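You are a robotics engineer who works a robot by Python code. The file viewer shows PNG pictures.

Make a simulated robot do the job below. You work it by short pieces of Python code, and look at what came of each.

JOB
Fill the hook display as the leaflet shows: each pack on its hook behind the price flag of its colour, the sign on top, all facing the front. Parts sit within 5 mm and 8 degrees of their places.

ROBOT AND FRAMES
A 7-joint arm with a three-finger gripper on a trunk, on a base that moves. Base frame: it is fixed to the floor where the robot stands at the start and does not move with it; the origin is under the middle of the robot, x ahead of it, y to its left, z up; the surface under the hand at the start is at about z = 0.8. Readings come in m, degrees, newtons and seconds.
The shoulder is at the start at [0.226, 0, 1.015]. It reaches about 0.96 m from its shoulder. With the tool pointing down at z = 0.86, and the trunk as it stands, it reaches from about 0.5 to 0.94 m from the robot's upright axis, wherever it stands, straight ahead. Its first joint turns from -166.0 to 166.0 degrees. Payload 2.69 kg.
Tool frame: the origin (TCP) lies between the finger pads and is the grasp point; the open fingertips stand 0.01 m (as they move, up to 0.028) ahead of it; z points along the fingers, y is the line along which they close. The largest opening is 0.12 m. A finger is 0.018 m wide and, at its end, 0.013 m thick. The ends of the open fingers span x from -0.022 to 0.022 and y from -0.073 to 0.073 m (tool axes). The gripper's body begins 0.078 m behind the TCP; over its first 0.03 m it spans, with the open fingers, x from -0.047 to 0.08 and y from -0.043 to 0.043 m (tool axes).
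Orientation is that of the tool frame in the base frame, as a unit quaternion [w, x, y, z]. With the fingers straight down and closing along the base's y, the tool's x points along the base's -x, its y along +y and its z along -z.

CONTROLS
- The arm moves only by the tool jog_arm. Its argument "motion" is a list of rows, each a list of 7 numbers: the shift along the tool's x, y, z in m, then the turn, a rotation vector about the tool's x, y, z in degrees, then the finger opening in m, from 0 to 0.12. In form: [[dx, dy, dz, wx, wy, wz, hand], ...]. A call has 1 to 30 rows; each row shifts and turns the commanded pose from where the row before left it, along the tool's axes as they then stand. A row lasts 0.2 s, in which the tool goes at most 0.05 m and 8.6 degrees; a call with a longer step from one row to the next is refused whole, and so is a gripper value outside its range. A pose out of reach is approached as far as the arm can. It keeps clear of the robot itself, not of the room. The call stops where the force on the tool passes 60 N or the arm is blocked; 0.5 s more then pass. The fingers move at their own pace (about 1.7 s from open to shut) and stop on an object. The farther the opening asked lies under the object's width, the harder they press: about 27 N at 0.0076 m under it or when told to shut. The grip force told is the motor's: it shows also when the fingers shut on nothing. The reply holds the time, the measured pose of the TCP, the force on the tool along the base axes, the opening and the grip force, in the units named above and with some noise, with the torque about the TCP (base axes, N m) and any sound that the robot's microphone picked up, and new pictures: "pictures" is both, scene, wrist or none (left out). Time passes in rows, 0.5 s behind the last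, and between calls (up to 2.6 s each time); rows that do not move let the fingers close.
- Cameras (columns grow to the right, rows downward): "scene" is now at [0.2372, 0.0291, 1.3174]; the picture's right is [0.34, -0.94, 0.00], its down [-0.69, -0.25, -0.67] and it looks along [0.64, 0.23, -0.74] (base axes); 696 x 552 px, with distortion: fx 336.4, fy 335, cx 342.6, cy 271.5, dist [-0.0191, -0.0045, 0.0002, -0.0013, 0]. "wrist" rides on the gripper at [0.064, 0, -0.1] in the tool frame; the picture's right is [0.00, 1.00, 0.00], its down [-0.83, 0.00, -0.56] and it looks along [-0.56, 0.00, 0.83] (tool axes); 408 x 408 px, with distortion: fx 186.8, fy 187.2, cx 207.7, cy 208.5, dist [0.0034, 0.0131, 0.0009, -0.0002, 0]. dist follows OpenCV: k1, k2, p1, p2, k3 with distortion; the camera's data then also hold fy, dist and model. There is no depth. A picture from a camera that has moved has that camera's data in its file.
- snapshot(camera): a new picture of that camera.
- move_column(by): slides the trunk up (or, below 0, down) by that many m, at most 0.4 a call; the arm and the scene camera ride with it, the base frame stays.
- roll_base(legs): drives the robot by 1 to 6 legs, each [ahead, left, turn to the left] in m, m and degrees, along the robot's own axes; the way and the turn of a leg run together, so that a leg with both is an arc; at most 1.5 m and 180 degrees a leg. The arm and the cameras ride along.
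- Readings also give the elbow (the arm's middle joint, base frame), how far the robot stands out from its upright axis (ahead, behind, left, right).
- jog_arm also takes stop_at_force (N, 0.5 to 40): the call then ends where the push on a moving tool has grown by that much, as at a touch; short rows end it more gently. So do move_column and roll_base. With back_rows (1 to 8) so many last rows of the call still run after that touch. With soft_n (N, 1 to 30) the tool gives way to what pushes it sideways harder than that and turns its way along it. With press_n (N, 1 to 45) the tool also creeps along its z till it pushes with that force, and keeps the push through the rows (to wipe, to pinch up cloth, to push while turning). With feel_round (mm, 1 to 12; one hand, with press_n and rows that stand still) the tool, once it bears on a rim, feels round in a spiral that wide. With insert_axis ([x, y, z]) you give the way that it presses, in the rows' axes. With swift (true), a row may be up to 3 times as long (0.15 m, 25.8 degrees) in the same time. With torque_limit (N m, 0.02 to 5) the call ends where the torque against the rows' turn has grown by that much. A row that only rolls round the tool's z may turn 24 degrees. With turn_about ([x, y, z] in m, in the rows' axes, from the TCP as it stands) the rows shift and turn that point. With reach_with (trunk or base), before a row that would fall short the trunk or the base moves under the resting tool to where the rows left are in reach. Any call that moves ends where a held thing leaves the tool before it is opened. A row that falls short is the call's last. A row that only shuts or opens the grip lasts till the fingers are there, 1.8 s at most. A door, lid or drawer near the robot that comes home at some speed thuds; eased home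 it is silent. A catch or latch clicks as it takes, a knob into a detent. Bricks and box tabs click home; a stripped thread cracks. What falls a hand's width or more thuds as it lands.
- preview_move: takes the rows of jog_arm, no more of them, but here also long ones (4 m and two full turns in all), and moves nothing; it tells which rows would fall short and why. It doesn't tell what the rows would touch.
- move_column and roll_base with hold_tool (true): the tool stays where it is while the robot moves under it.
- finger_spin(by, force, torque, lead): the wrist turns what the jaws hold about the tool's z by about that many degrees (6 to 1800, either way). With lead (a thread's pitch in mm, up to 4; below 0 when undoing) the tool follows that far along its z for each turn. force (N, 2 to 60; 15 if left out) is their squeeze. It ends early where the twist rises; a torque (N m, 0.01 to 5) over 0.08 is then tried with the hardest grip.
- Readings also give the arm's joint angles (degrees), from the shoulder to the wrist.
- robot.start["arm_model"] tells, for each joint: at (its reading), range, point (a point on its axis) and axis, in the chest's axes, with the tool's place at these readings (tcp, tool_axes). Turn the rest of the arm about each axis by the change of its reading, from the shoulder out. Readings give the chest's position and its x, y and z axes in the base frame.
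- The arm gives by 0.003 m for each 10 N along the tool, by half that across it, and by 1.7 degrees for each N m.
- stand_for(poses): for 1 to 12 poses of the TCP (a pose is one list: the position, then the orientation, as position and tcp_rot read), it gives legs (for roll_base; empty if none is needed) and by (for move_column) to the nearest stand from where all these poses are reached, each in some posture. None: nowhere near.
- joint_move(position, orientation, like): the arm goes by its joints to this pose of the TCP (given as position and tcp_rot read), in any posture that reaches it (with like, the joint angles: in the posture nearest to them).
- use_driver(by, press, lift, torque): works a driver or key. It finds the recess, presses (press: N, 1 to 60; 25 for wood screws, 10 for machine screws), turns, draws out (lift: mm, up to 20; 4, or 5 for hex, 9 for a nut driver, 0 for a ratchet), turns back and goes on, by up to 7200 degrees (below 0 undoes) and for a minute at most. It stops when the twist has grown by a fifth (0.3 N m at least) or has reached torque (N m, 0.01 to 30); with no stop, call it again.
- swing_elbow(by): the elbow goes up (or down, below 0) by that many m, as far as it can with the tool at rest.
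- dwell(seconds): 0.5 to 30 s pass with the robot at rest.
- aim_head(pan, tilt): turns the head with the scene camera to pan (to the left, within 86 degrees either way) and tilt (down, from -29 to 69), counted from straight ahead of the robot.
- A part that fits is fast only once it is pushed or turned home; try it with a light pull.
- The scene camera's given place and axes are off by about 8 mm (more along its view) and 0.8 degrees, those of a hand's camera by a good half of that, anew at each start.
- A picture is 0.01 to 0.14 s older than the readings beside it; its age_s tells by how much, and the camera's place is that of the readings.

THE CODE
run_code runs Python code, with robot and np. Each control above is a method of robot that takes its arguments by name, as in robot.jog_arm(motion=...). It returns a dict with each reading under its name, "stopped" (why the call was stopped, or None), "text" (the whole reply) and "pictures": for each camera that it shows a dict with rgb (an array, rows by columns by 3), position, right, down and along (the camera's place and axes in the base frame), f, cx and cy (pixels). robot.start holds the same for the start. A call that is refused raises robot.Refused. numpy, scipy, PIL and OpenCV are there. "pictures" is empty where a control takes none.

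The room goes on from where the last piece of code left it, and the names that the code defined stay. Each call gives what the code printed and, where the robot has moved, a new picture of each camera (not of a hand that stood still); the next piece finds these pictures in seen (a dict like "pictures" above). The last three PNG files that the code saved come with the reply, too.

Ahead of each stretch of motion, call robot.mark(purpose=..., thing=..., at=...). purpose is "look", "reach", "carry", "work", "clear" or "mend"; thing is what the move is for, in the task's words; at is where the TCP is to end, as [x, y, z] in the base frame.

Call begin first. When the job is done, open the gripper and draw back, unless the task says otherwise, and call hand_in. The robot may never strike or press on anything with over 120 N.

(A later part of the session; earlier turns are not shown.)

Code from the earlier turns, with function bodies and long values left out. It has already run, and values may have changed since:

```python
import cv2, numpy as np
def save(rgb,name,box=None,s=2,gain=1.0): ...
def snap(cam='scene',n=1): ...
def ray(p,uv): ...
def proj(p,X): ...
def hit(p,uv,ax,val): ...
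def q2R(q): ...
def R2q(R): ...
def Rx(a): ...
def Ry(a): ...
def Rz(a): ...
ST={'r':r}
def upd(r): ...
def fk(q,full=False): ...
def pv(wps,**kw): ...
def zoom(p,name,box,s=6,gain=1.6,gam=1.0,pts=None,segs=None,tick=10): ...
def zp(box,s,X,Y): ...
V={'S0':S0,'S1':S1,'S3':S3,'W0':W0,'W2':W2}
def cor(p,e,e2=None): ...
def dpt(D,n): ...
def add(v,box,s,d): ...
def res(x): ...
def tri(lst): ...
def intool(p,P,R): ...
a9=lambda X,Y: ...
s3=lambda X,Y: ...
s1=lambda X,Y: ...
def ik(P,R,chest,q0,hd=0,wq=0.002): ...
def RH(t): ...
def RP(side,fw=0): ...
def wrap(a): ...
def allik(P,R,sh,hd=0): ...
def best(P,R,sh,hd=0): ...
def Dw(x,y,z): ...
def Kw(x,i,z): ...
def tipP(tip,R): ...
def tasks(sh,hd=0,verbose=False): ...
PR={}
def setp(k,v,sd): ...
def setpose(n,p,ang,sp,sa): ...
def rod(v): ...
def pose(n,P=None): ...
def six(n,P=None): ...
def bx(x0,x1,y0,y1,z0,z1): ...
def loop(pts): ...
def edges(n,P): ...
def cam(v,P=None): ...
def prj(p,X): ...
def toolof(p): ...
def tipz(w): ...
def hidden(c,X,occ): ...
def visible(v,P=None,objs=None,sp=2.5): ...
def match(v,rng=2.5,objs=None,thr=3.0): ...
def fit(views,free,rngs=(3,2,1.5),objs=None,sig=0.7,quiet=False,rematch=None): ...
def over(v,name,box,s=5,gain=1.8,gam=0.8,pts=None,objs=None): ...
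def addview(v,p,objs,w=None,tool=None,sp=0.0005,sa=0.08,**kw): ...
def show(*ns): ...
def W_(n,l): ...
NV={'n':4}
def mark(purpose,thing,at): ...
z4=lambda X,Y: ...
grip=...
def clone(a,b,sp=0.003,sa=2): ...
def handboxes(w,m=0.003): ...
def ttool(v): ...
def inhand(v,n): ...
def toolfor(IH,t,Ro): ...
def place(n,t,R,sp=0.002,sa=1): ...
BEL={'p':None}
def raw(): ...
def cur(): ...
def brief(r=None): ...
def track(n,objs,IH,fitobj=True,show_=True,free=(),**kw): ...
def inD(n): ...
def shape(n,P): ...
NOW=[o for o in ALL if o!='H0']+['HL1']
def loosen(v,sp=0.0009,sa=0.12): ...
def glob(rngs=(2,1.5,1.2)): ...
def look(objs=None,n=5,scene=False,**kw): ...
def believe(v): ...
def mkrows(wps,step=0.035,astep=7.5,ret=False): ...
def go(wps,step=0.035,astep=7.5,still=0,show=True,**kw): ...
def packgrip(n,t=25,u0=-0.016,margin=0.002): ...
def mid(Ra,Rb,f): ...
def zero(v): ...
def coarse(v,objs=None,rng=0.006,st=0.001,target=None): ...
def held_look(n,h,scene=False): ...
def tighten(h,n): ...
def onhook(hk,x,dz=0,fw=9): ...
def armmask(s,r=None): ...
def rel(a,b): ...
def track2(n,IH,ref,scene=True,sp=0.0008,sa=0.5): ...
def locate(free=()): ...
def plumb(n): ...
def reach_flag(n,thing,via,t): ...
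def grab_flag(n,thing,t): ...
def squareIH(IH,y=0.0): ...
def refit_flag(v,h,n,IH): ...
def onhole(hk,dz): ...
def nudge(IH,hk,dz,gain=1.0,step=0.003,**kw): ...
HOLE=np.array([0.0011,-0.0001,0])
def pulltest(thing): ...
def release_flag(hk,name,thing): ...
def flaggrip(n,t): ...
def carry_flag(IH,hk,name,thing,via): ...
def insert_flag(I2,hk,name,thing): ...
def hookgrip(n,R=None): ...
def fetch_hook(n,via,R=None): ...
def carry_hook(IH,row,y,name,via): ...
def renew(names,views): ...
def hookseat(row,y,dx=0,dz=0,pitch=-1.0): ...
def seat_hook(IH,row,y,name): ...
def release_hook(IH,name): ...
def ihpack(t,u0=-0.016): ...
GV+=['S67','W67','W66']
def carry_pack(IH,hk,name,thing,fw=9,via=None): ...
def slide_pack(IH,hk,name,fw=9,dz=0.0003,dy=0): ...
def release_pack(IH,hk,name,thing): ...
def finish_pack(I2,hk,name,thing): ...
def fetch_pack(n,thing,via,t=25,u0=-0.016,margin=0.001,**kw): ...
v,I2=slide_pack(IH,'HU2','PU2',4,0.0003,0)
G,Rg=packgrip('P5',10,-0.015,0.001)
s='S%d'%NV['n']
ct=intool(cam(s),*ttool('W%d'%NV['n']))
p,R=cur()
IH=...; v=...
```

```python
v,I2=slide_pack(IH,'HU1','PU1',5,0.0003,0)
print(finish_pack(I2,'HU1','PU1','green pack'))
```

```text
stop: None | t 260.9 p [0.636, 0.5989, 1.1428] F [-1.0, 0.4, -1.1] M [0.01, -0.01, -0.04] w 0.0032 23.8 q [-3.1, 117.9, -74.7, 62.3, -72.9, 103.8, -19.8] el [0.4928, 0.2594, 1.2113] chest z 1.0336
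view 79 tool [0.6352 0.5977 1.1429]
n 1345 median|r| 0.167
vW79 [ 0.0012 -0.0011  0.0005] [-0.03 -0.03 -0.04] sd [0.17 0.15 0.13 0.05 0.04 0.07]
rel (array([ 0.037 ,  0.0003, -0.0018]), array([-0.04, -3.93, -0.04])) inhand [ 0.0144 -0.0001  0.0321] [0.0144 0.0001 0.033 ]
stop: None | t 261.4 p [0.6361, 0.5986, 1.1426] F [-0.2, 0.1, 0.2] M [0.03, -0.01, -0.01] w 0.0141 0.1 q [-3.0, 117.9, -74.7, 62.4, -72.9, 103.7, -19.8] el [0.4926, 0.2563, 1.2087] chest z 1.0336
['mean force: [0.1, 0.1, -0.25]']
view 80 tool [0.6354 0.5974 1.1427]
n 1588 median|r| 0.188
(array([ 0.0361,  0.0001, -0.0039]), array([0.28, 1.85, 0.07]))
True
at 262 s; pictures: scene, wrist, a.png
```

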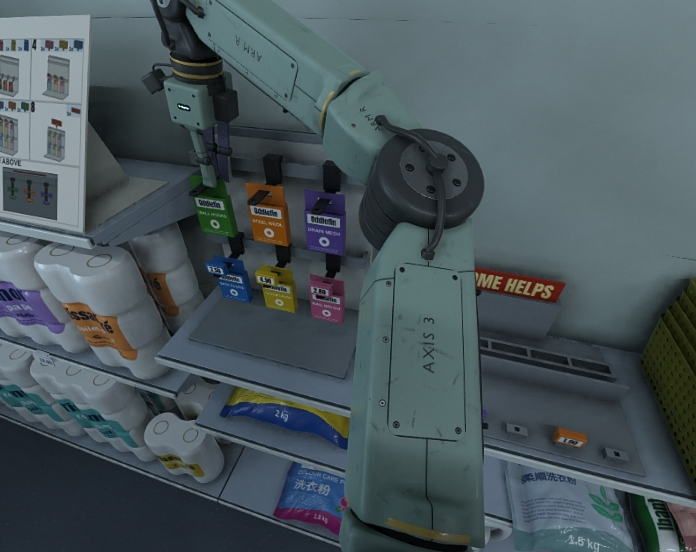

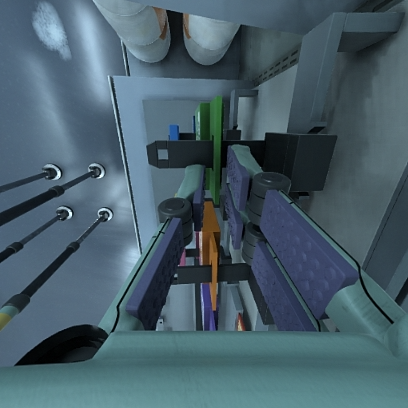

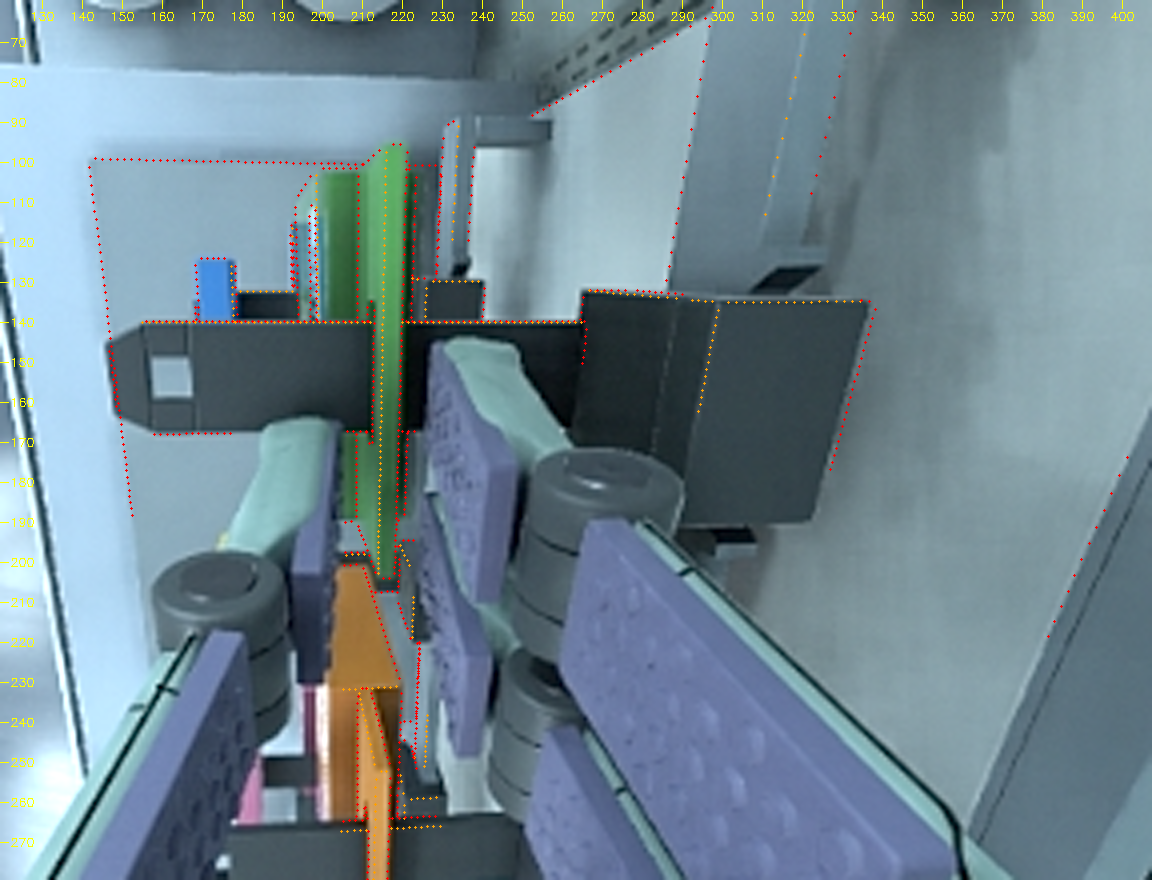

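```python
GV+=['W69','W74','W79','W68','W73','W78'];bel=(BEL['p'],BEL['Rc']);glob((1.5,1.2));believe('W80')
for i in '123': print(inD('HU'+i))
p,R=cur()
v=reach_flag('F2','purple price flag',[(p-0.024*R[:,2],R,0.014,0.012),([0.59,0.56,1.178],RP(18,5),0.028),([0.55,0.33,1.15],RP(20,3),0.028)],20)
PR['F2.z']=0.8198
v,IH=grab_flag('F2','purple price flag',20);IH=refit_flag(v,'F2h','F2',IH)
if 0.0105<ST['r']['gripper_width']<0.0135:
    v,I2=carry_flag(IH,'HU3','FU3','purple price flag',lambda p,R,T:[(p+[0.003,0.02,0.07],R,None),([0.56,0.31,1.165],T[1],None)])
    over(v,'a.png',(140,100,380,260),5,1.4)
```

```text
n 35474 median|r| 0.17
(array([-0.1105,  0.1054,  0.3057]), array([-0.14, -1.35, -0.16]))
(array([-0.1104, -0.0006,  0.3055]), array([-0.04, -1.44,  0.03]))
(array([-0.1103, -0.1044,  0.3054]), array([-0.02, -1.4 , -0.12]))
stop: None | t 267.2 p [0.5303, 0.1062, 0.8839] F [-0.3, -0.7, -0.1] M [0.0, 0.01, -0.02] w 0.0278 0.1 q [87.1, 82.9, -74.7, 123.9, -70.8, 94.9, -52.5] el [0.2322, -0.1504, 1.0003] chest z 1.0352
view 81 tool [0.5297 0.1059 0.883 ]
vW81 [-0.0012  0.     -0.0013] [ 0.   -0.09 -0.02] sd [0.35 0.47 0.24 0.08 0.1  0.04]
F2 [0.531  0.1146 0.8196] [-0.01 -0.05  0.75] sd [0.15 0.44 0.83 0.3  0.27 0.54]
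err [-0.0032  0.0008  0.0021]
stop: None | t 268.3 p [0.5308, 0.106, 0.8544] F [-0.6, 0.6, 1.1] M [-0.01, 0.01, 0.02] w 0.0222 0.1 q [87.7, 80.8, -78.2, 124.1, -74.3, 93.4, -53.9] el [0.2307, -0.1473, 0.9829] chest z 1.0352
stop: None | t 269.1 p [0.5311, 0.106, 0.8543] F [1.4, 0.6, -1.0] M [0.03, -0.05, -0.04] w 0.0125 20.9 q [87.8, 80.7, -78.2, 124.2, -74.4, 93.4, -53.9] el [0.232, -0.1522, 0.9829] chest z 1.0352
['mean force: [0.72, 0.17, 0.41]']
view 82 tool [0.5314 0.104  0.8544]
n 155 median|r| 0.288
vW82 [-0.0005 -0.0002 -0.0007] [ 0.01 -0.01 -0.07] sd [0.34 0.44 0.25 0.1  0.11 0.1 ]
F2 [0.531  0.1146 0.8198] [-0.01 -0.05  0.75] sd [0.15 0.44 0.83 0.3  0.27 0.54]
F2h [0.5301 0.1144 0.8198] [-0.   -0.17  1.53] sd [0.37 0.36 0.2  0.15 0.9  0.44]
(array([-0.0027, -0.0002,  0.0366]), array([[-0.014 ,  0.9381,  0.3461],
       [ 0.9999,  0.0162, -0.0035],
       [-0.0089,  0.346 , -0.9382]]))
n 154 median|r| 0.258
vW82 [-0.0008 -0.0003 -0.0009] [ 0.    0.01 -0.15] sd [0.32 0.42 0.24 0.1  0.11 0.09]
F2h [0.53   0.1143 0.8199] [-0.    0.04  2.59] sd [0.2  0.33 0.2  0.15 0.29 0.28]
(array([-0.003 , -0.0001,  0.0366]), array([[ 0.0007,  0.9382,  0.346 ],
       [ 1.    , -0.0009,  0.0002],
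       [ 0.0005,  0.346 , -0.9382]]))
stop: None | t 273.9 p [0.6118, 0.3976, 1.1665] F [0.0, -0.7, -0.8] M [-0.02, 0.02, -0.04] w 0.0125 20.3 q [35.8, 115.0, -59.5, 88.2, -55.0, 99.2, -23.0] el [0.4589, 0.044, 1.2045] chest z 1.0345
view 83 tool [0.6135 0.3987 1.1673]
n 2133 median|r| 0.2
vW83 [-0.002   0.0001  0.0011] [-0.11 -0.04  0.02] sd [0.17 0.18 0.15 0.04 0.03 0.04]
rel (array([0.0029, 0.0012, 0.0175]), array([-0.  , -0.16,  0.08])) inhand [-0.0029 -0.0002  0.0362] [-0.003  -0.0001  0.0366]
at 274 s; pictures: scene, wrist, a.png
```

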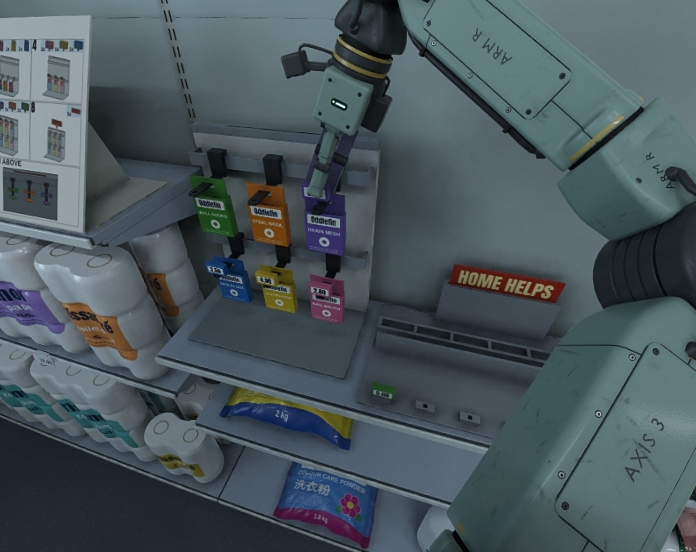

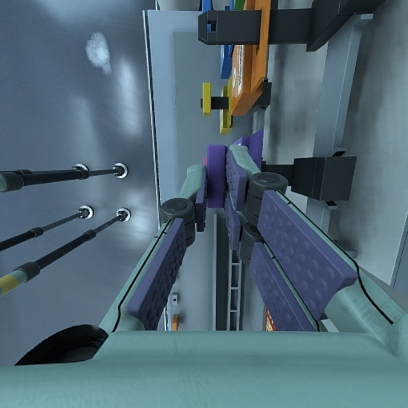

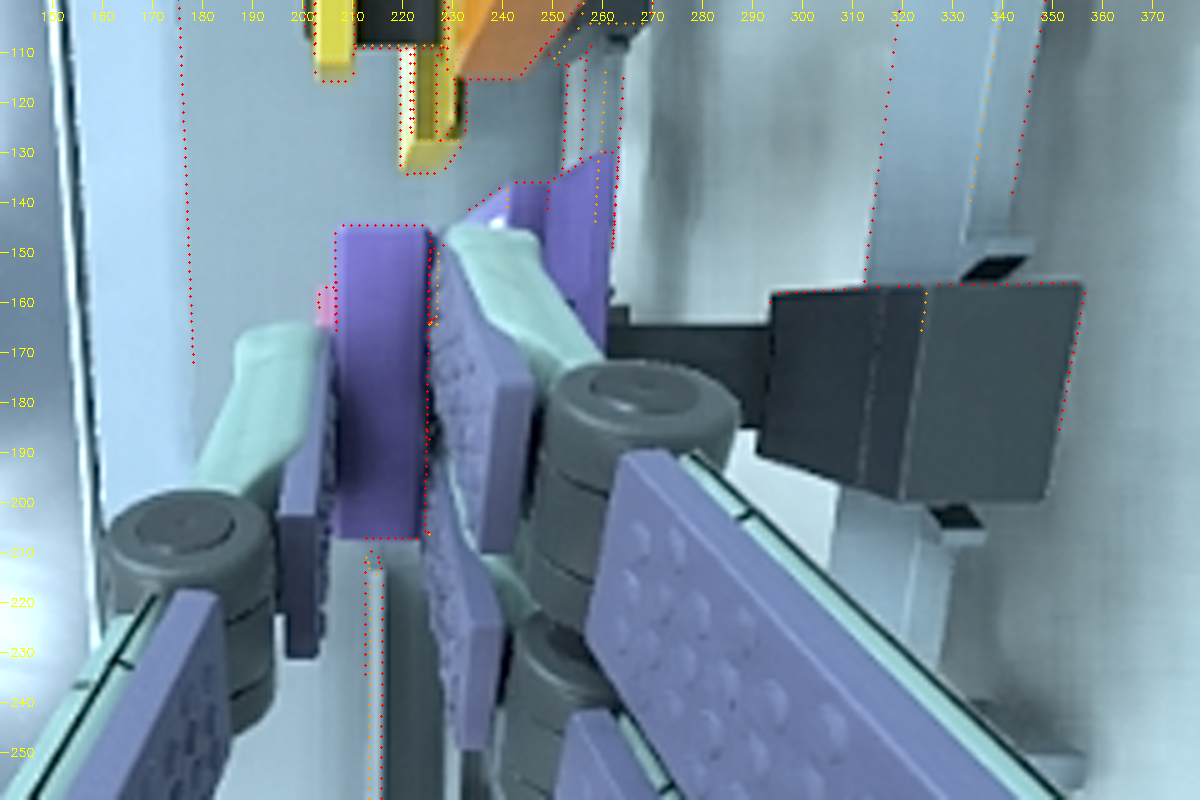

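```python
def insert_flag(I2,hk,name,thing):
    nudge(I2,hk,0.013,gain=0.8,show=False)
    v,I2=track2(name+'b',I2,hk,sp=0.0003,sa=0.3)
    e=rel(name+'b',hk)[0]-HOLE
    if np.abs(e[:2]).max()>0.0015: print('off',e);return False,I2
    p,R=cur();d=onhole(hk,-0.002)[0]-(p+R@I2[0]);d[:2]*=0.7
    r=go([(p+[d[0],d[1],-0.002],None,None,0.0015),(p+d,None,None,0.0015)],stop_at_force=6)
    v,I3=track2(name+'c',I2,hk,sp=0.0003,sa=0.3)
    if 'snap' not in r['text']: return False,I3
    up=float(np.clip(0.0025+0.001*r['wrist_force'][2],0.004,0.007))
    p,R=cur();mark('work',thing,p);r=go([(p+[0,0,up],None,None,0.002)],still=4)
    return r['mean force'][2]<-0.5,I3
ok,I2=insert_flag(I2,'HU3','FU3','purple price flag');print(ok)
```

```text
move [-1.3173 -1.0759 -4.5886]
view 84 tool [0.6122 0.3959 1.1604]
n 2135 median|r| 0.2
vW84 [-0.0016 -0.0003 -0.0011] [-0.09  0.05  0.06] sd [0.17 0.16 0.14 0.04 0.03 0.04]
rel (array([ 0.0019, -0.0007,  0.0128]), array([-0.03, -0.13,  0.11])) inhand [-0.0029 -0.0002  0.036 ] [-0.0029 -0.0002  0.0362]
stop: None | t 277.2 p [0.609, 0.3949, 1.1501] F [0.0, 0.7, 1.4] M [0.07, 0.0, 0.0] w 0.0119 20.2 q [37.1, 113.4, -59.9, 91.3, -55.7, 97.6, -22.5] el [0.458, 0.034, 1.1932] chest z 1.0345
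view 85 tool [0.6107 0.3969 1.1493]
n 2133 median|r| 0.218
vW85 [-0.001   0.0009  0.0003] [-0.1   0.02  0.06] sd [0.16 0.15 0.12 0.04 0.03 0.04]
rel (array([ 0.0007, -0.0011,  0.0009]), array([ 0.01, -0.15,  0.14])) inhand [-0.0029 -0.0002  0.0359] [-0.0029 -0.0002  0.036 ]
False
at 277 s; pictures: scene, wrist
```

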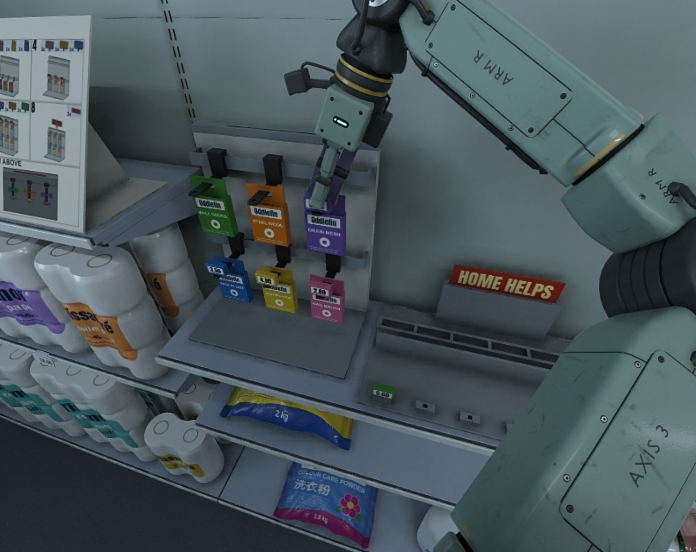

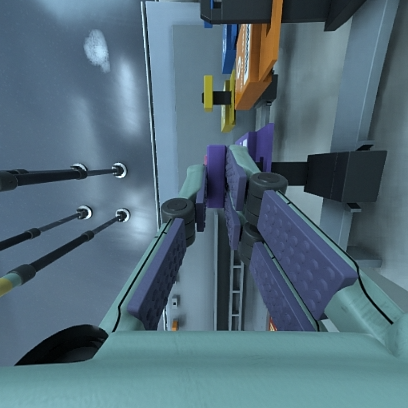

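```python
def press_more(thing,d=0.0018):
    p,R=cur();mark('work',thing,p+[0,0,-d])
    r=go([(p+[0,0,-d],None,None,0.001)],stop_at_force=6)
    if 'snap' not in r['text']: return False
    up=float(np.clip(0.003+0.001*r['wrist_force'][2],0.005,0.0075))
    p,R=cur();r=go([(p+[0,0,up],None,None,0.002)],still=4)
    return r['mean force'][2]<-0.5
ok=press_more('purple price flag');print(ok)
```

```text
stop: None | t 277.9 p [0.6095, 0.3959, 1.1477] F [0.6, 2.4, 3.0] M [0.05, -0.01, 0.0] w 0.0119 19.8 q [37.2, 113.3, -59.9, 91.5, -55.8, 97.5, -22.6] el [0.4579, 0.0356, 1.1912] chest z 1.0345
['heard: snap']
stop: None | t 279.4 p [0.6108, 0.3945, 1.1524] F [-3.9, 1.0, -0.4] M [-0.05, 0.13, -0.03] w 0.0119 19.9 q [36.8, 113.6, -59.9, 90.5, -55.4, 98.2, -22.6] el [0.4561, 0.0376, 1.1942] chest z 1.0345
['mean force: [-2.83, -0.27, -1.74]']
True
at 279 s; pictures: scene, wrist
```

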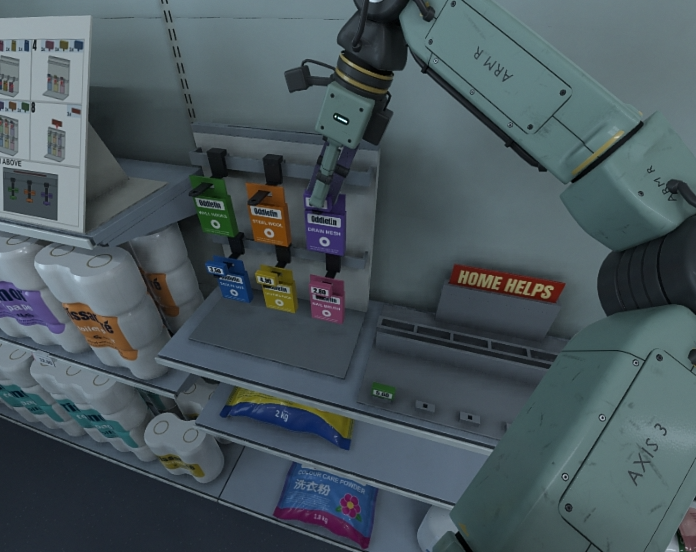

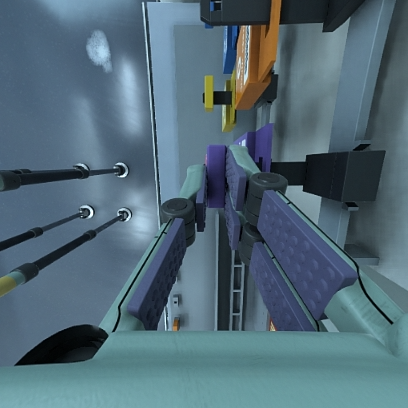

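```python
release_flag('HU3','FU3','purple price flag')
p,R=cur()
v=reach_flag('F4','orange price flag',[(p+[0,-0.006,0.026],R,0.022,0.014),(p+[-0.035,-0.06,0.02],R,0.028),([0.54,0.05,0.96],RP(15),0.028)],15)
PR['F4.z']=0.8198
v,IH=grab_flag('F4','orange price flag',15);IH=refit_flag(v,'F4h','F4',IH)
if 0.0105<ST['r']['gripper_width']<0.0135:
    v,I2=carry_flag(IH,'HU2','FU2','orange price flag',lambda p,R,T:[(p+[0.003,0.025,0.07],R,None),([0.553,0.33,1.15],T[1],None),([0.562,0.44,1.183],T[1],None)])
    if np.abs(rel('FU2a','HU2')[0]-[0.001,0,0.019]).max()<0.005:
        ok,I2=insert_flag(I2,'HU2','FU2','orange price flag');print(ok)
```

```text
stop: None | t 285.3 p [0.5337, -0.042, 0.8808] F [0.7, -0.1, 1.2] M [-0.02, 0.01, -0.02] w 0.0283 0.1 q [94.4, 88.5, -77.7, 108.9, -72.5, 98.8, -74.6] el [0.1895, -0.1568, 1.0338] chest z 1.033
view 86 tool [ 0.5353 -0.0401  0.8814]
vW86 [-0.0018 -0.0001 -0.0003] [-0.02 -0.13  0.03] sd [0.36 0.53 0.29 0.1  0.1  0.08]
F4 [ 0.5361 -0.0331  0.8199] [ 0.05 -0.05  2.63] sd [0.18 0.51 0.85 0.3  0.26 0.44]
err [-0.0032  0.      0.0006]
stop: None | t 286.3 p [0.5381, -0.0397, 0.8541] F [1.3, 0.2, -1.1] M [0.01, -0.01, 0.01] w 0.0225 0.1 q [94.7, 86.4, -80.2, 109.4, -75.3, 96.8, -75.3] el [0.1894, -0.156, 1.0131] chest z 1.033
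stop: None | t 287.1 p [0.5381, -0.0396, 0.8541] F [0.3, -0.8, 0.0] M [0.0, -0.01, -0.02] w 0.0119 17.9 q [94.7, 86.4, -80.2, 109.4, -75.3, 96.8, -75.3] el [0.1894, -0.156, 1.0131] chest z 1.0329
['mean force: [0.17, 0.11, -0.08]']
view 87 tool [ 0.5384 -0.0404  0.8539]
n 133 median|r| 0.273
vW87 [-0.0015 -0.0005 -0.0003] [ 0.01 -0.04 -0.07] sd [0.37 0.43 0.32 0.1  0.11 0.11]
F4 [ 0.5361 -0.0331  0.8198] [ 0.05 -0.05  2.63] sd [0.18 0.51 0.85 0.3  0.26 0.44]
F4h [ 0.5363 -0.0332  0.8199] [0.07 0.24 2.71] sd [0.31 0.32 0.2  0.15 0.61 0.43]
(array([-0.0024, -0.0003,  0.0347]), array([[ 0.0004,  0.966 ,  0.2586],
       [ 1.    , -0.0024,  0.0073],
       [ 0.0077,  0.2585, -0.966 ]]))
n 130 median|r| 0.205
vW87 [-0.0018 -0.0004 -0.0006] [ 0.03 -0.06 -0.08] sd [0.32 0.43 0.27 0.1  0.11 0.1 ]
F4h [ 0.5362 -0.0331  0.8198] [ 0.07 -0.22  2.62] sd [0.21 0.33 0.2  0.15 0.29 0.26]
(array([-0.0025, -0.0001,  0.035 ]), array([[ 0.0011,  0.9659,  0.2591],
       [ 1.    , -0.0008, -0.0013],
       [-0.001 ,  0.2591, -0.9659]]))
stop: None | t 293.0 p [0.6094, 0.5034, 1.1673] F [0.0, 0.5, -0.5] M [0.01, -0.01, 0.01] w 0.0119 18.1 q [16.3, 119.3, -67.0, 76.7, -59.8, 101.9, -17.5] el [0.4846, 0.1528, 1.223] chest z 1.0334
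view 88 tool [0.6097 0.5042 1.1674]
n 1987 median|r| 0.215
vW88 [ 0.0001 -0.0001  0.0004] [-0.03  0.06  0.05] sd [0.15 0.19 0.11 0.04 0.03 0.04]
rel (array([0.0053, 0.    , 0.0187]), array([-0.24,  0.22, -0.25])) inhand [-0.0026 -0.0003  0.0348] [-0.0025 -0.0001  0.035 ]
move [-3.2302 -0.2425 -5.8502]
view 89 tool [0.6072 0.5023 1.1609]
n 1997 median|r| 0.219
vW89 [ 0.0002 -0.0017  0.0001] [-0.11  0.07 -0.04] sd [0.14 0.18 0.11 0.04 0.04 0.04]
rel (array([ 0.0027, -0.0005,  0.0122]), array([-0.23,  0.16, -0.2 ])) inhand [-0.0026 -0.0003  0.0347] [-0.0026 -0.0003  0.0348]
off [ 0.0016 -0.0004  0.0122]
False
at 294 s; pictures: scene, wrist
```

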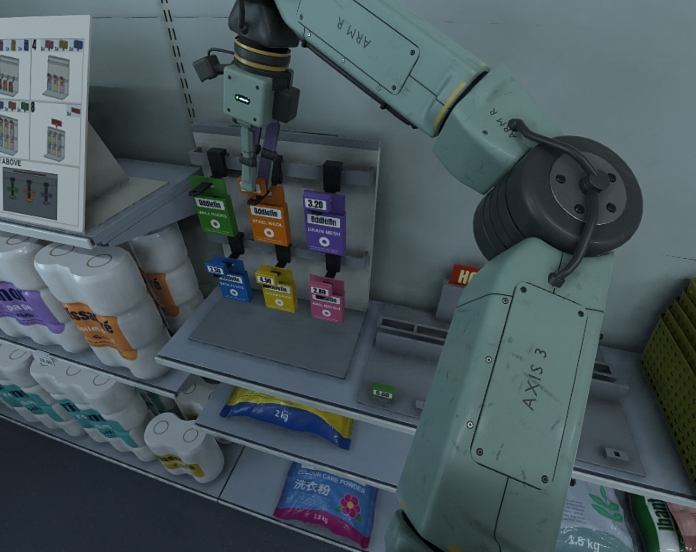

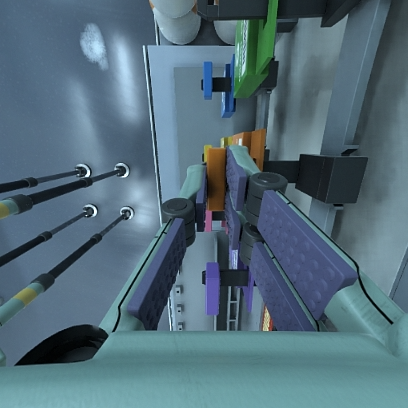

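```python
def push_flag(I2,hk,name,thing):
    p,R=cur();d=onhole(hk,-0.003)[0]-(p+R@I2[0]);d[:2]*=0.85
    r=go([(p+[d[0],d[1],-0.001],None,None,0.001),(p+d,None,None,0.0015)],stop_at_force=6)
    v,I3=track2(name+'c',I2,hk,sp=0.0003,sa=0.3)
    if 'snap' not in r['text']:
        if rel(name+'c',hk)[0][2]<0.002 and not r['stopped']: return press_more(thing),I3
        return False,I3
    up=float(np.clip(0.003+0.001*r['wrist_force'][2],0.005,0.0075))
    p,R=cur();mark('work',thing,p);r=go([(p+[0,0,up],None,None,0.002)],still=4)
    return r['mean force'][2]<-0.5,I3
ok,I2=push_flag(I2,'HU2','FU2','orange price flag');print(ok)
```

```text
stop: None | t 296.7 p [0.607, 0.5041, 1.1486] F [1.4, 0.4, 3.9] M [0.04, -0.16, 0.07] w 0.0119 17.4 q [18.0, 117.6, -67.2, 81.2, -60.5, 99.5, -16.1] el [0.4882, 0.1399, 1.2136] chest z 1.0335
['heard: snap']
view 90 tool [0.6065 0.504  1.147 ]
n 1966 median|r| 0.256
vW90 [-0.0005 -0.0005 -0.0002] [-0.15  0.06 -0.02] sd [0.14 0.17 0.1  0.04 0.04 0.04]
rel (array([ 0.0014,  0.0002, -0.0009]), array([-0.07, -0.05, -0.21])) inhand [-0.0026 -0.0002  0.0346] [-0.0026 -0.0003  0.0347]
stop: None | t 298.3 p [0.6055, 0.5032, 1.1525] F [1.0, 0.0, -0.1] M [-0.01, 0.04, -0.01] w 0.0119 17.4 q [17.8, 118.0, -67.0, 80.4, -60.2, 100.1, -16.2] el [0.4857, 0.1441, 1.2152] chest z 1.0334
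['mean force: [0.1, 0.12, -0.88]']
True
at 298 s; pictures: scene, wrist
```

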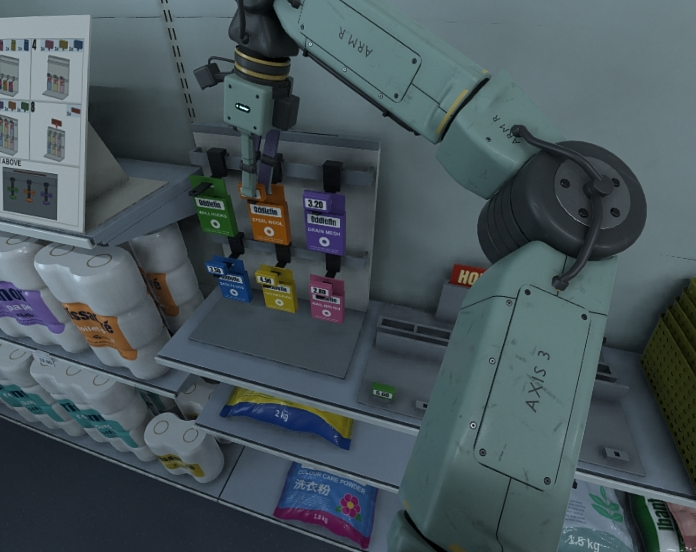

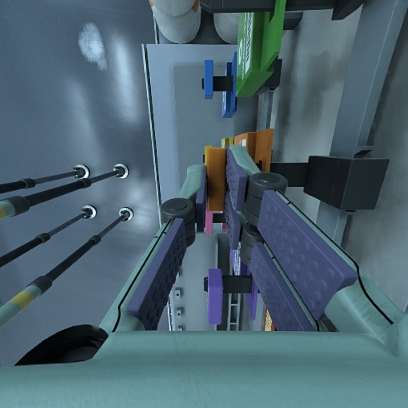

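```python
release_flag('HU2','FU2','orange price flag')
p,R=cur()
v=reach_flag('F0','green price flag',[(p+[0,-0.004,0.028],R,0.022,0.014),(p+[-0.05,-0.045,0.028],RP(18),0.028),([0.533,0.32,1.13],RP(20),0.028)],20)
PR['F0.z']=0.8198
v,IH=grab_flag('F0','green price flag',20);IH=refit_flag(v,'F0h','F0',IH)
def carry_flag(IH,hk,name,thing,via):
    p,R=cur();T=toolfor(IH,*onhole(hk,0.019));mark('carry',thing,toolfor(IH,*onhole(hk,0))[0])
    go([(p+[0,0,0.025],R,None,0.009)]+via(p,R,T)+[(T[0]+[-0.014,-0.015,0.015],T[1],None),(T[0]+[-0.003,0,0.006],T[1],None,0.008),(T[0]+[-0.003,0,0],T[1],None,0.003)],still=1)
    return track2(name+'a',IH,hk,sp=0.0004,sa=0.3)
if 0.0105<ST['r']['gripper_width']<0.0135:
    v,I2=carry_flag(IH,'HU1','FU1','green price flag',lambda p,R,T:[([0.533,0.32,1.12],T[1],None),([0.548,0.42,1.175],T[1],None),([0.557,0.545,1.183],T[1],None)])
    if np.abs(rel('FU1a','HU1')[0]-[0.001,0,0.019]).max()<0.005:
        nudge(I2,'HU1',0.0135,gain=0.9,show=False);v,I2=track2('FU1b',I2,'HU1',sp=0.0003,sa=0.3)
        if np.abs(rel('FU1b','HU1')[0]-HOLE)[:2].max()<0.002:
            ok,I2=push_flag(I2,'HU1','FU1','green price flag');print(ok)
```

```text
stop: None | t 303.9 p [0.5228, 0.2526, 0.8826] F [0.5, 0.4, 0.1] M [0.04, -0.02, 0.05] w 0.0277 0.0 q [69.5, 82.2, -73.8, 132.6, -75.3, 89.5, -27.8] el [0.3384, -0.1184, 0.9973] chest z 1.0328
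view 91 tool [0.5235 0.2525 0.8816]
vW91 [-0.0012  0.0001 -0.0002] [ 0.01 -0.12  0.13] sd [0.37 0.39 0.28 0.1  0.1  0.07]
F0 [0.5261 0.2624 0.8193] [ 0.   -0.11  3.02] sd [0.22 0.28 0.81 0.3  0.29 0.6 ]
err [-0.0044 -0.0007 -0.0003]
stop: None | t 304.9 p [0.5276, 0.2548, 0.8558] F [-0.3, -0.3, 0.1] M [0.03, -0.03, 0.01] w 0.0218 0.1 q [69.7, 80.4, -77.8, 132.6, -79.1, 87.9, -28.3] el [0.3379, -0.116, 0.9836] chest z 1.0328
stop: None | t 305.6 p [0.5276, 0.2549, 0.8557] F [-0.4, 1.4, -0.1] M [-0.02, 0.0, 0.0] w 0.0121 22.7 q [69.7, 80.4, -77.8, 132.7, -79.1, 87.9, -28.3] el [0.3379, -0.116, 0.9836] chest z 1.0328
['mean force: [0.09, 0.05, 0.01]']
view 92 tool [0.5268 0.2545 0.8549]
n 201 median|r| 0.286
vW92 [ 0.0002  0.0001 -0.    ] [-0.02 -0.    0.05] sd [0.39 0.36 0.3  0.1  0.1  0.09]
F0 [0.5261 0.2624 0.8198] [ 0.   -0.11  3.02] sd [0.22 0.28 0.81 0.3  0.29 0.6 ]
F0h [0.5263 0.2625 0.8198] [0.   0.32 1.8 ] sd [0.29 0.21 0.19 0.15 0.45 0.35]
(array([-0.0045, -0.0005,  0.0358]), array([[-0.0063,  0.9397,  0.3418],
       [ 1.    ,  0.0039,  0.0079],
       [ 0.0061,  0.3419, -0.9397]]))
n 189 median|r| 0.259
vW92 [0.0003 0.0001 0.    ] [-0.01  0.    0.04] sd [0.36 0.36 0.28 0.1  0.1  0.08]
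F0h [0.5265 0.2625 0.8198] [ 0.   -0.04  1.88] sd [0.24 0.21 0.19 0.15 0.26 0.24]
(array([-0.0044, -0.0004,  0.0358]), array([[-0.003 ,  0.9397,  0.3421],
       [ 1.    ,  0.0026,  0.0017],
       [ 0.0008,  0.3421, -0.9397]]))
stop: None | t 311.3 p [0.601, 0.6071, 1.1702] F [-0.4, -0.2, 0.4] M [0.0, -0.02, 0.01] w 0.0121 22.1 q [1.9, 117.6, -69.2, 67.8, -65.1, 98.2, -14.4] el [0.4929, 0.2304, 1.2131] chest z 1.0349
view 93 tool [0.6008 0.6067 1.1689]
n 1567 median|r| 0.229
vW93 [0.0009 0.0001 0.0005] [-0.09 -0.05 -0.05] sd [0.2  0.24 0.2  0.06 0.05 0.05]
rel (array([ 0.0009, -0.0019,  0.0192]), array([0.1 , 0.33, 0.05])) inhand [-0.0045 -0.0004  0.0358] [-0.0044 -0.0004  0.0358]
move [ 0.2547  1.5712 -5.7102]
view 94 tool [0.6033 0.6095 1.1636]
n 1531 median|r| 0.225
vW94 [-0.0009  0.0007  0.0007] [-0.05 -0.11  0.09] sd [0.21 0.23 0.2  0.05 0.05 0.05]
rel (array([0.0017, 0.0002, 0.0137]), array([0.1 , 0.38, 0.06])) inhand [-0.0045 -0.0003  0.0358] [-0.0045 -0.0004  0.0358]
stop: None | t 315.1 p [0.6027, 0.6081, 1.1484] F [-2.8, 0.1, 5.0] M [0.06, -0.15, 0.01] w 0.0121 22.6 q [3.2, 115.8, -69.8, 71.3, -66.0, 95.8, -13.6] el [0.502, 0.2208, 1.1997] chest z 1.035
['heard: snap']
view 95 tool [0.6019 0.6077 1.1472]
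n 1528 median|r| 0.26
vW95 [ 0.0006  0.     -0.0013] [-0.01 -0.03 -0.01] sd [0.18 0.2  0.14 0.05 0.05 0.05]
rel (array([ 0.0014, -0.0001, -0.0007]), array([0.31, 0.05, 0.14])) inhand [-0.0044 -0.0005  0.0357] [-0.0045 -0.0003  0.0358]
stop: None | t 316.8 p [0.6018, 0.6091, 1.1525] F [-2.3, -0.1, -0.7] M [-0.06, 0.15, -0.03] w 0.0121 22.2 q [2.5, 116.2, -69.8, 69.9, -65.5, 96.7, -13.8] el [0.4972, 0.224, 1.2051] chest z 1.0349
['mean force: [-2.4, -0.02, -1.65]']
True
at 317 s; pictures: scene, wrist
```

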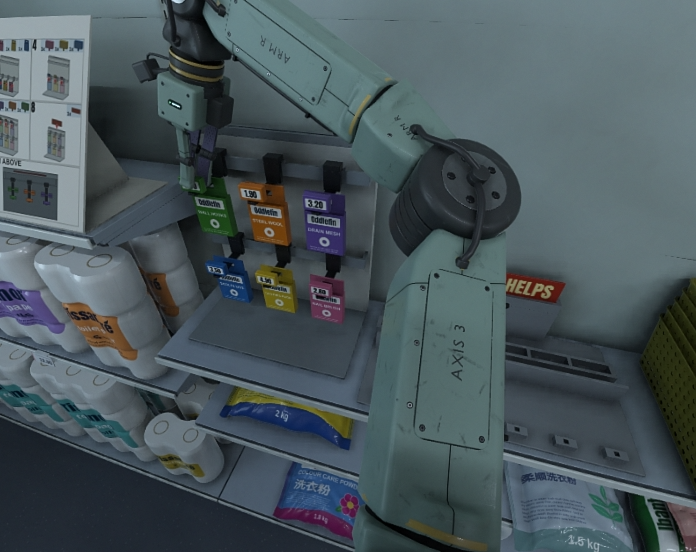

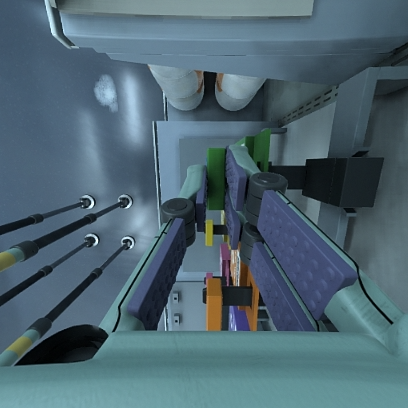

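```python
release_flag('HU1','FU1','green price flag')
zoom(V['W77'],'a.png',(230,0,408,200),6,1.9);zoom(V['W72'],'b.png',(230,0,408,330),4,1.9);zoom(V['W66'],'c.png',(230,0,408,330),4,1.9)
```

```text
at 318 s; pictures: scene, wrist, a.png, b.png, c.png
```

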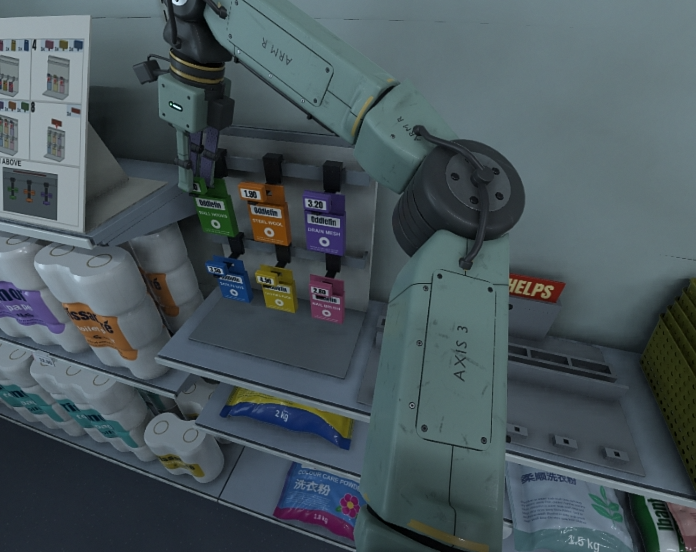

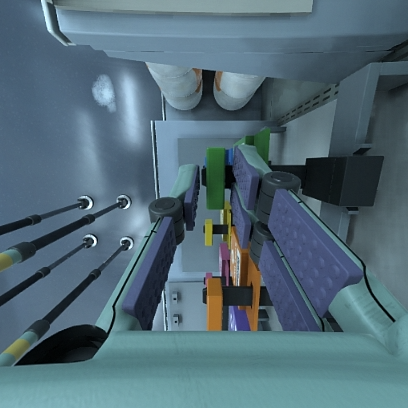

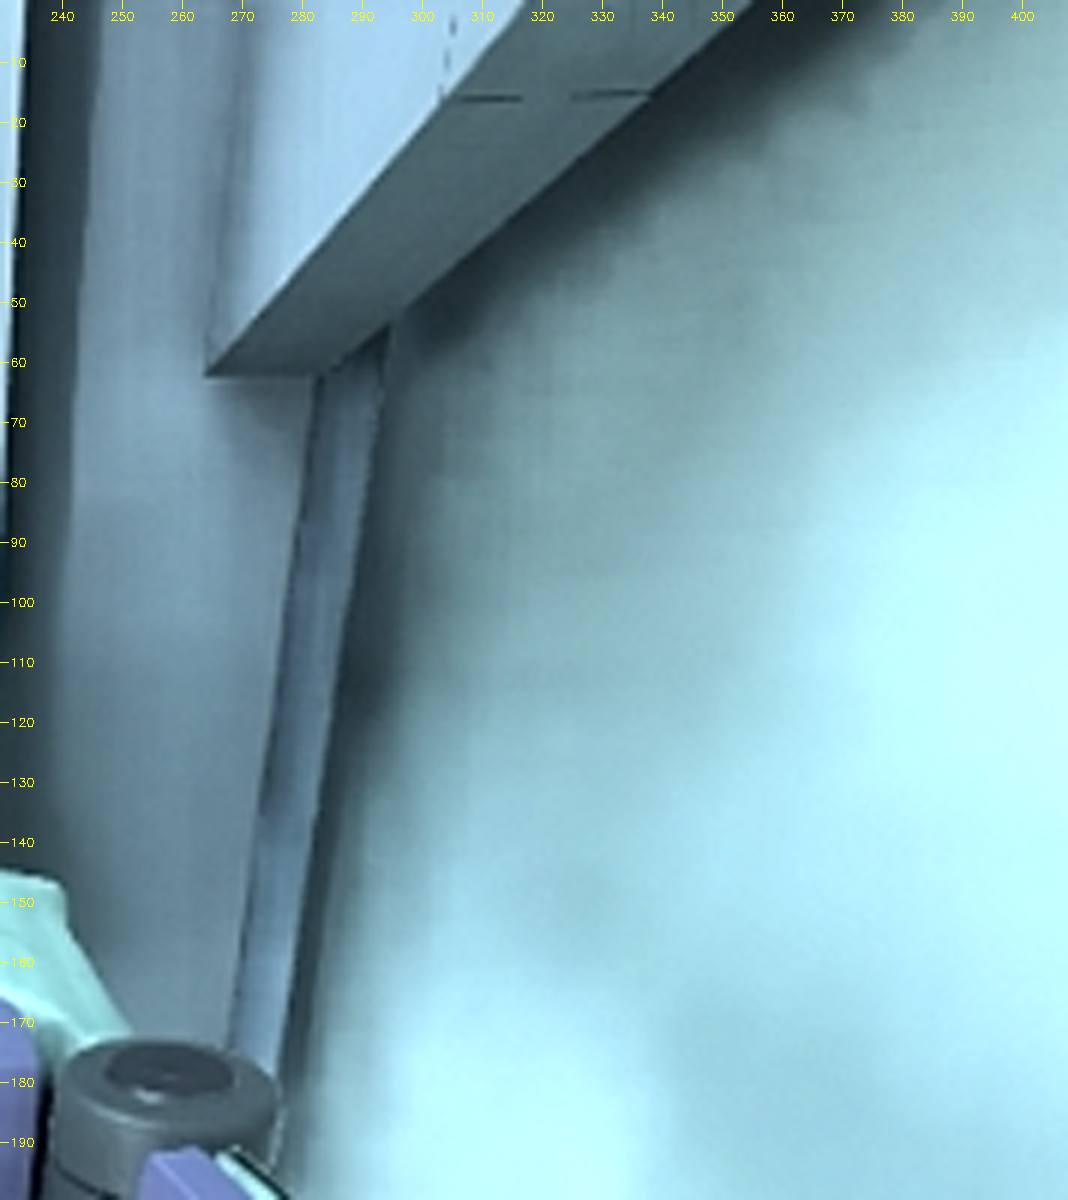

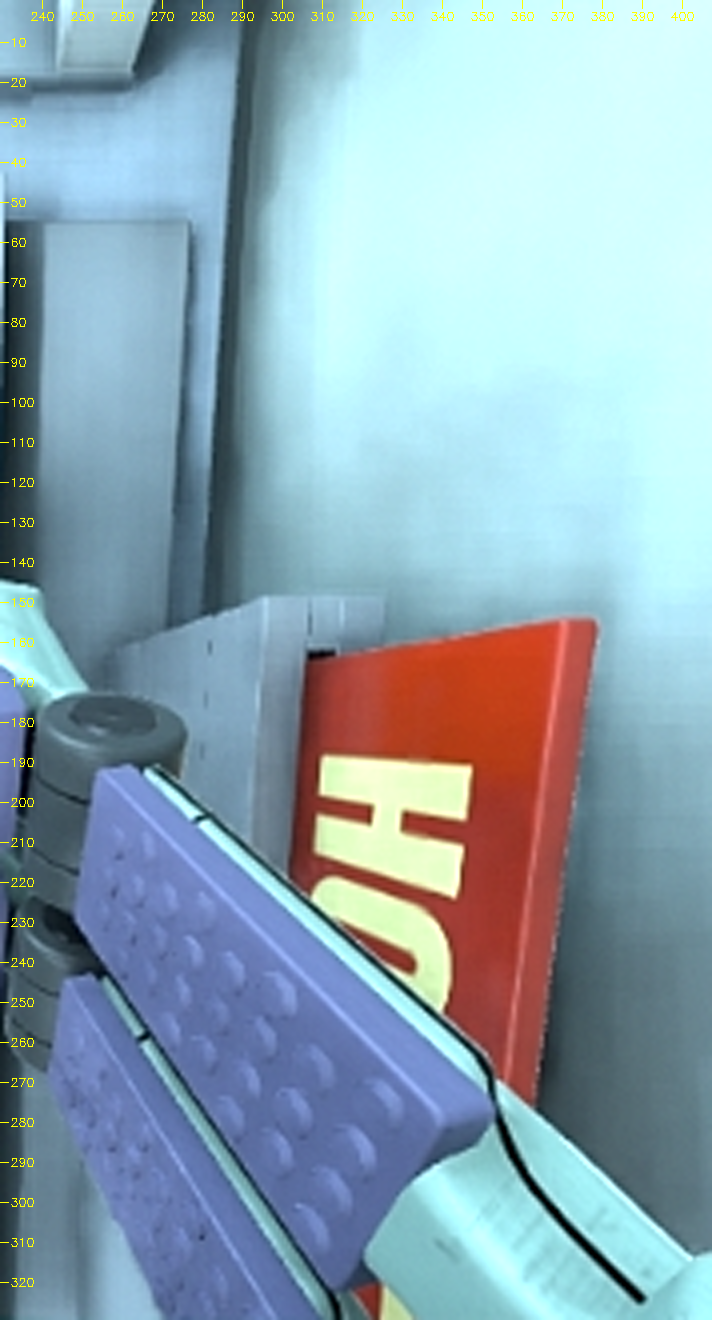

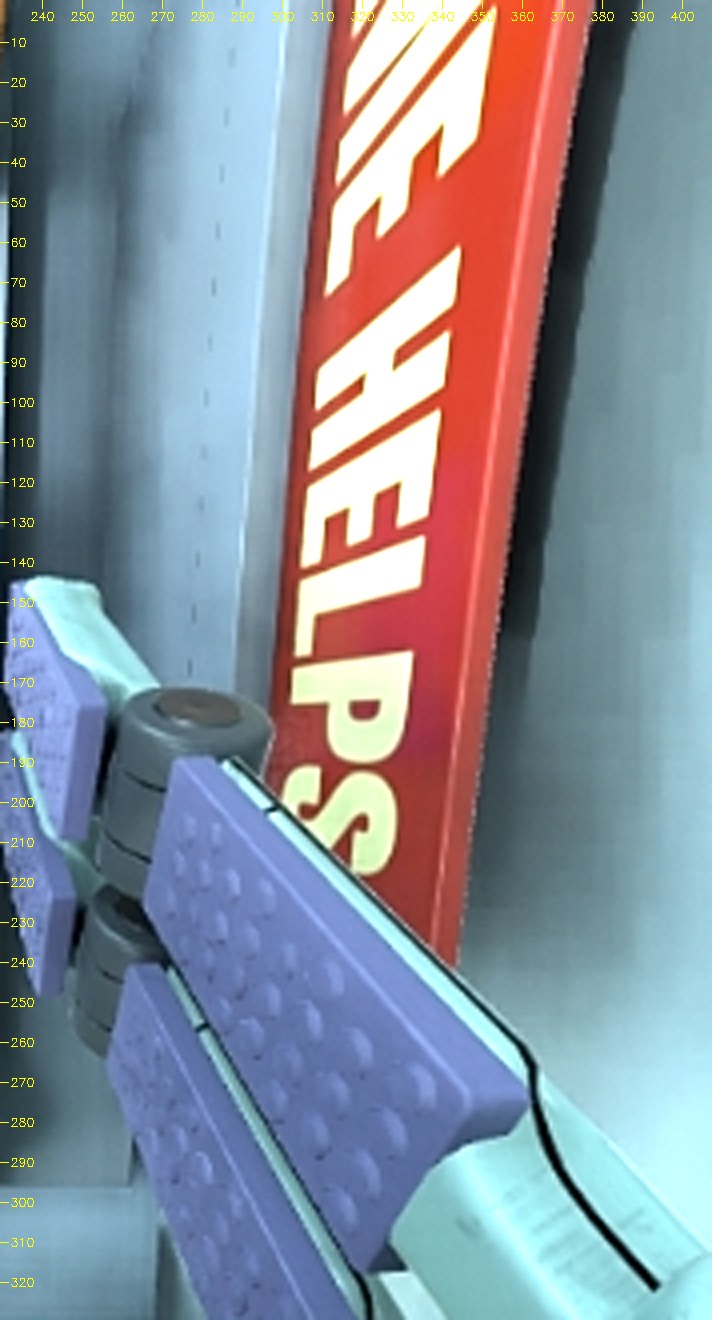

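```python
KK=lambda v:intool(cam(v),*pose('K'));DD=lambda v:intool(cam(v),*pose('D'))
k77,k72,k20=KK('W77'),KK('W72'),KK('W20');f77=lambda X,Y:zp((230,0),6,X,Y);f72=lambda X,Y:zp((230,0),4,X,Y)
print('shelf rear',hit(k77,f77(378,400),2,0.8024),hit(k77,f77(287,1000),2,0.8024),hit(k72,f72(231,150),2,0.8024),hit(k72,f72(205,550),2,0.8024))
print('holder foot',hit(k77,f77(205,375),2,0.8054),hit(k77,f77(315,375),2,0.8054))
print('seam',hit(k77,f77(445,100),0,hit(k77,f77(205,375),2,0.8054)[0]))
X=tri([(k72,f72(266,597)),(k20,z4(1157,194)),(KK('S3'),zp((560,300),5,560,280))]);print('holder top FL',X)
zt=X[0][2]
for xy in[(386,597),(305,650),(336,650)]: print(hit(k72,f72(*xy),2,zt))
print('seam',hit(k72,f72(209,648),0,X[0][0]))
print('sign top',tri([(k72,f72(597,622)),(KK('S3'),zp((560,300),5,630,171))]),rel('G','K'),hit(k72,f72(558,620),2,PR['G.z']),hit(k72,f72(597,622),2,PR['G.z']))
print('scratch',tri([(KK('S0'),zp((500,120),4,385,232)),(KK('W4'),zp((0,0),5,640,1267))]))
o1,d1=ray(KK('W4'),zp((0,0),5,300,1270));_,d2=ray(KK('W4'),zp((0,0),5,640,1267));n_=np.cross(d1,d2)
for xy in[(385,232),(530,256)]:
    o,d=ray(KK('S0'),zp((500,120),4,*xy));print(o+d*((o1-o)@n_)/(d@n_))
print(rel('D','K'))
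zoom(V['W52'],'a.png',(150,262,290,310),10,1.6);zoom(V['W63'],'b.png',(150,262,290,310),10,1.6);zoom(V['W57'],'c.png',(0,262,140,310),10,1.6)
```

```text
shelf rear [ 0.221  -0.2994  0.8024] [ 0.2212 -0.401   0.8024] [0.2193 0.0584 0.8024] [ 0.2196 -0.0463  0.8024]
holder foot [ 0.1903 -0.2964  0.8054] [ 0.2087 -0.2966  0.8054]
seam [ 0.1903 -0.2967  0.8899]
holder top FL (array([ 0.1895, -0.0776,  0.9125]), array([ 0.4, -0.1, -0.2,  0. ,  0.2,  0.6]))
[ 0.2084 -0.0777  0.9125]
[ 0.1962 -0.086   0.9125]
[ 0.2012 -0.086   0.9125]
seam [ 0.1895 -0.0835  0.8892]
sign top (array([ 0.2016, -0.0877,  0.9589]), array([-0.2,  0. , -0.2, -1.1])) (array([ 0.2002, -0.1873,  0.9588]), array([0.09, 0.74, 0.2 ])) [ 0.1979 -0.0875  0.9588] [ 0.2017 -0.0877  0.9588]
scratch (array([ 0.211 , -0.4726,  1.0396]), array([5.7, 2.8, 8.7, 0.8]))
[ 0.2349 -0.4733  1.0301]
[ 0.2392 -0.5286  1.0287]
(array([0.1701, 0.2433, 0.8084]), array([0.02, 0.02, 0.05]))
at 318 s; pictures: a.png, b.png, c.png
```

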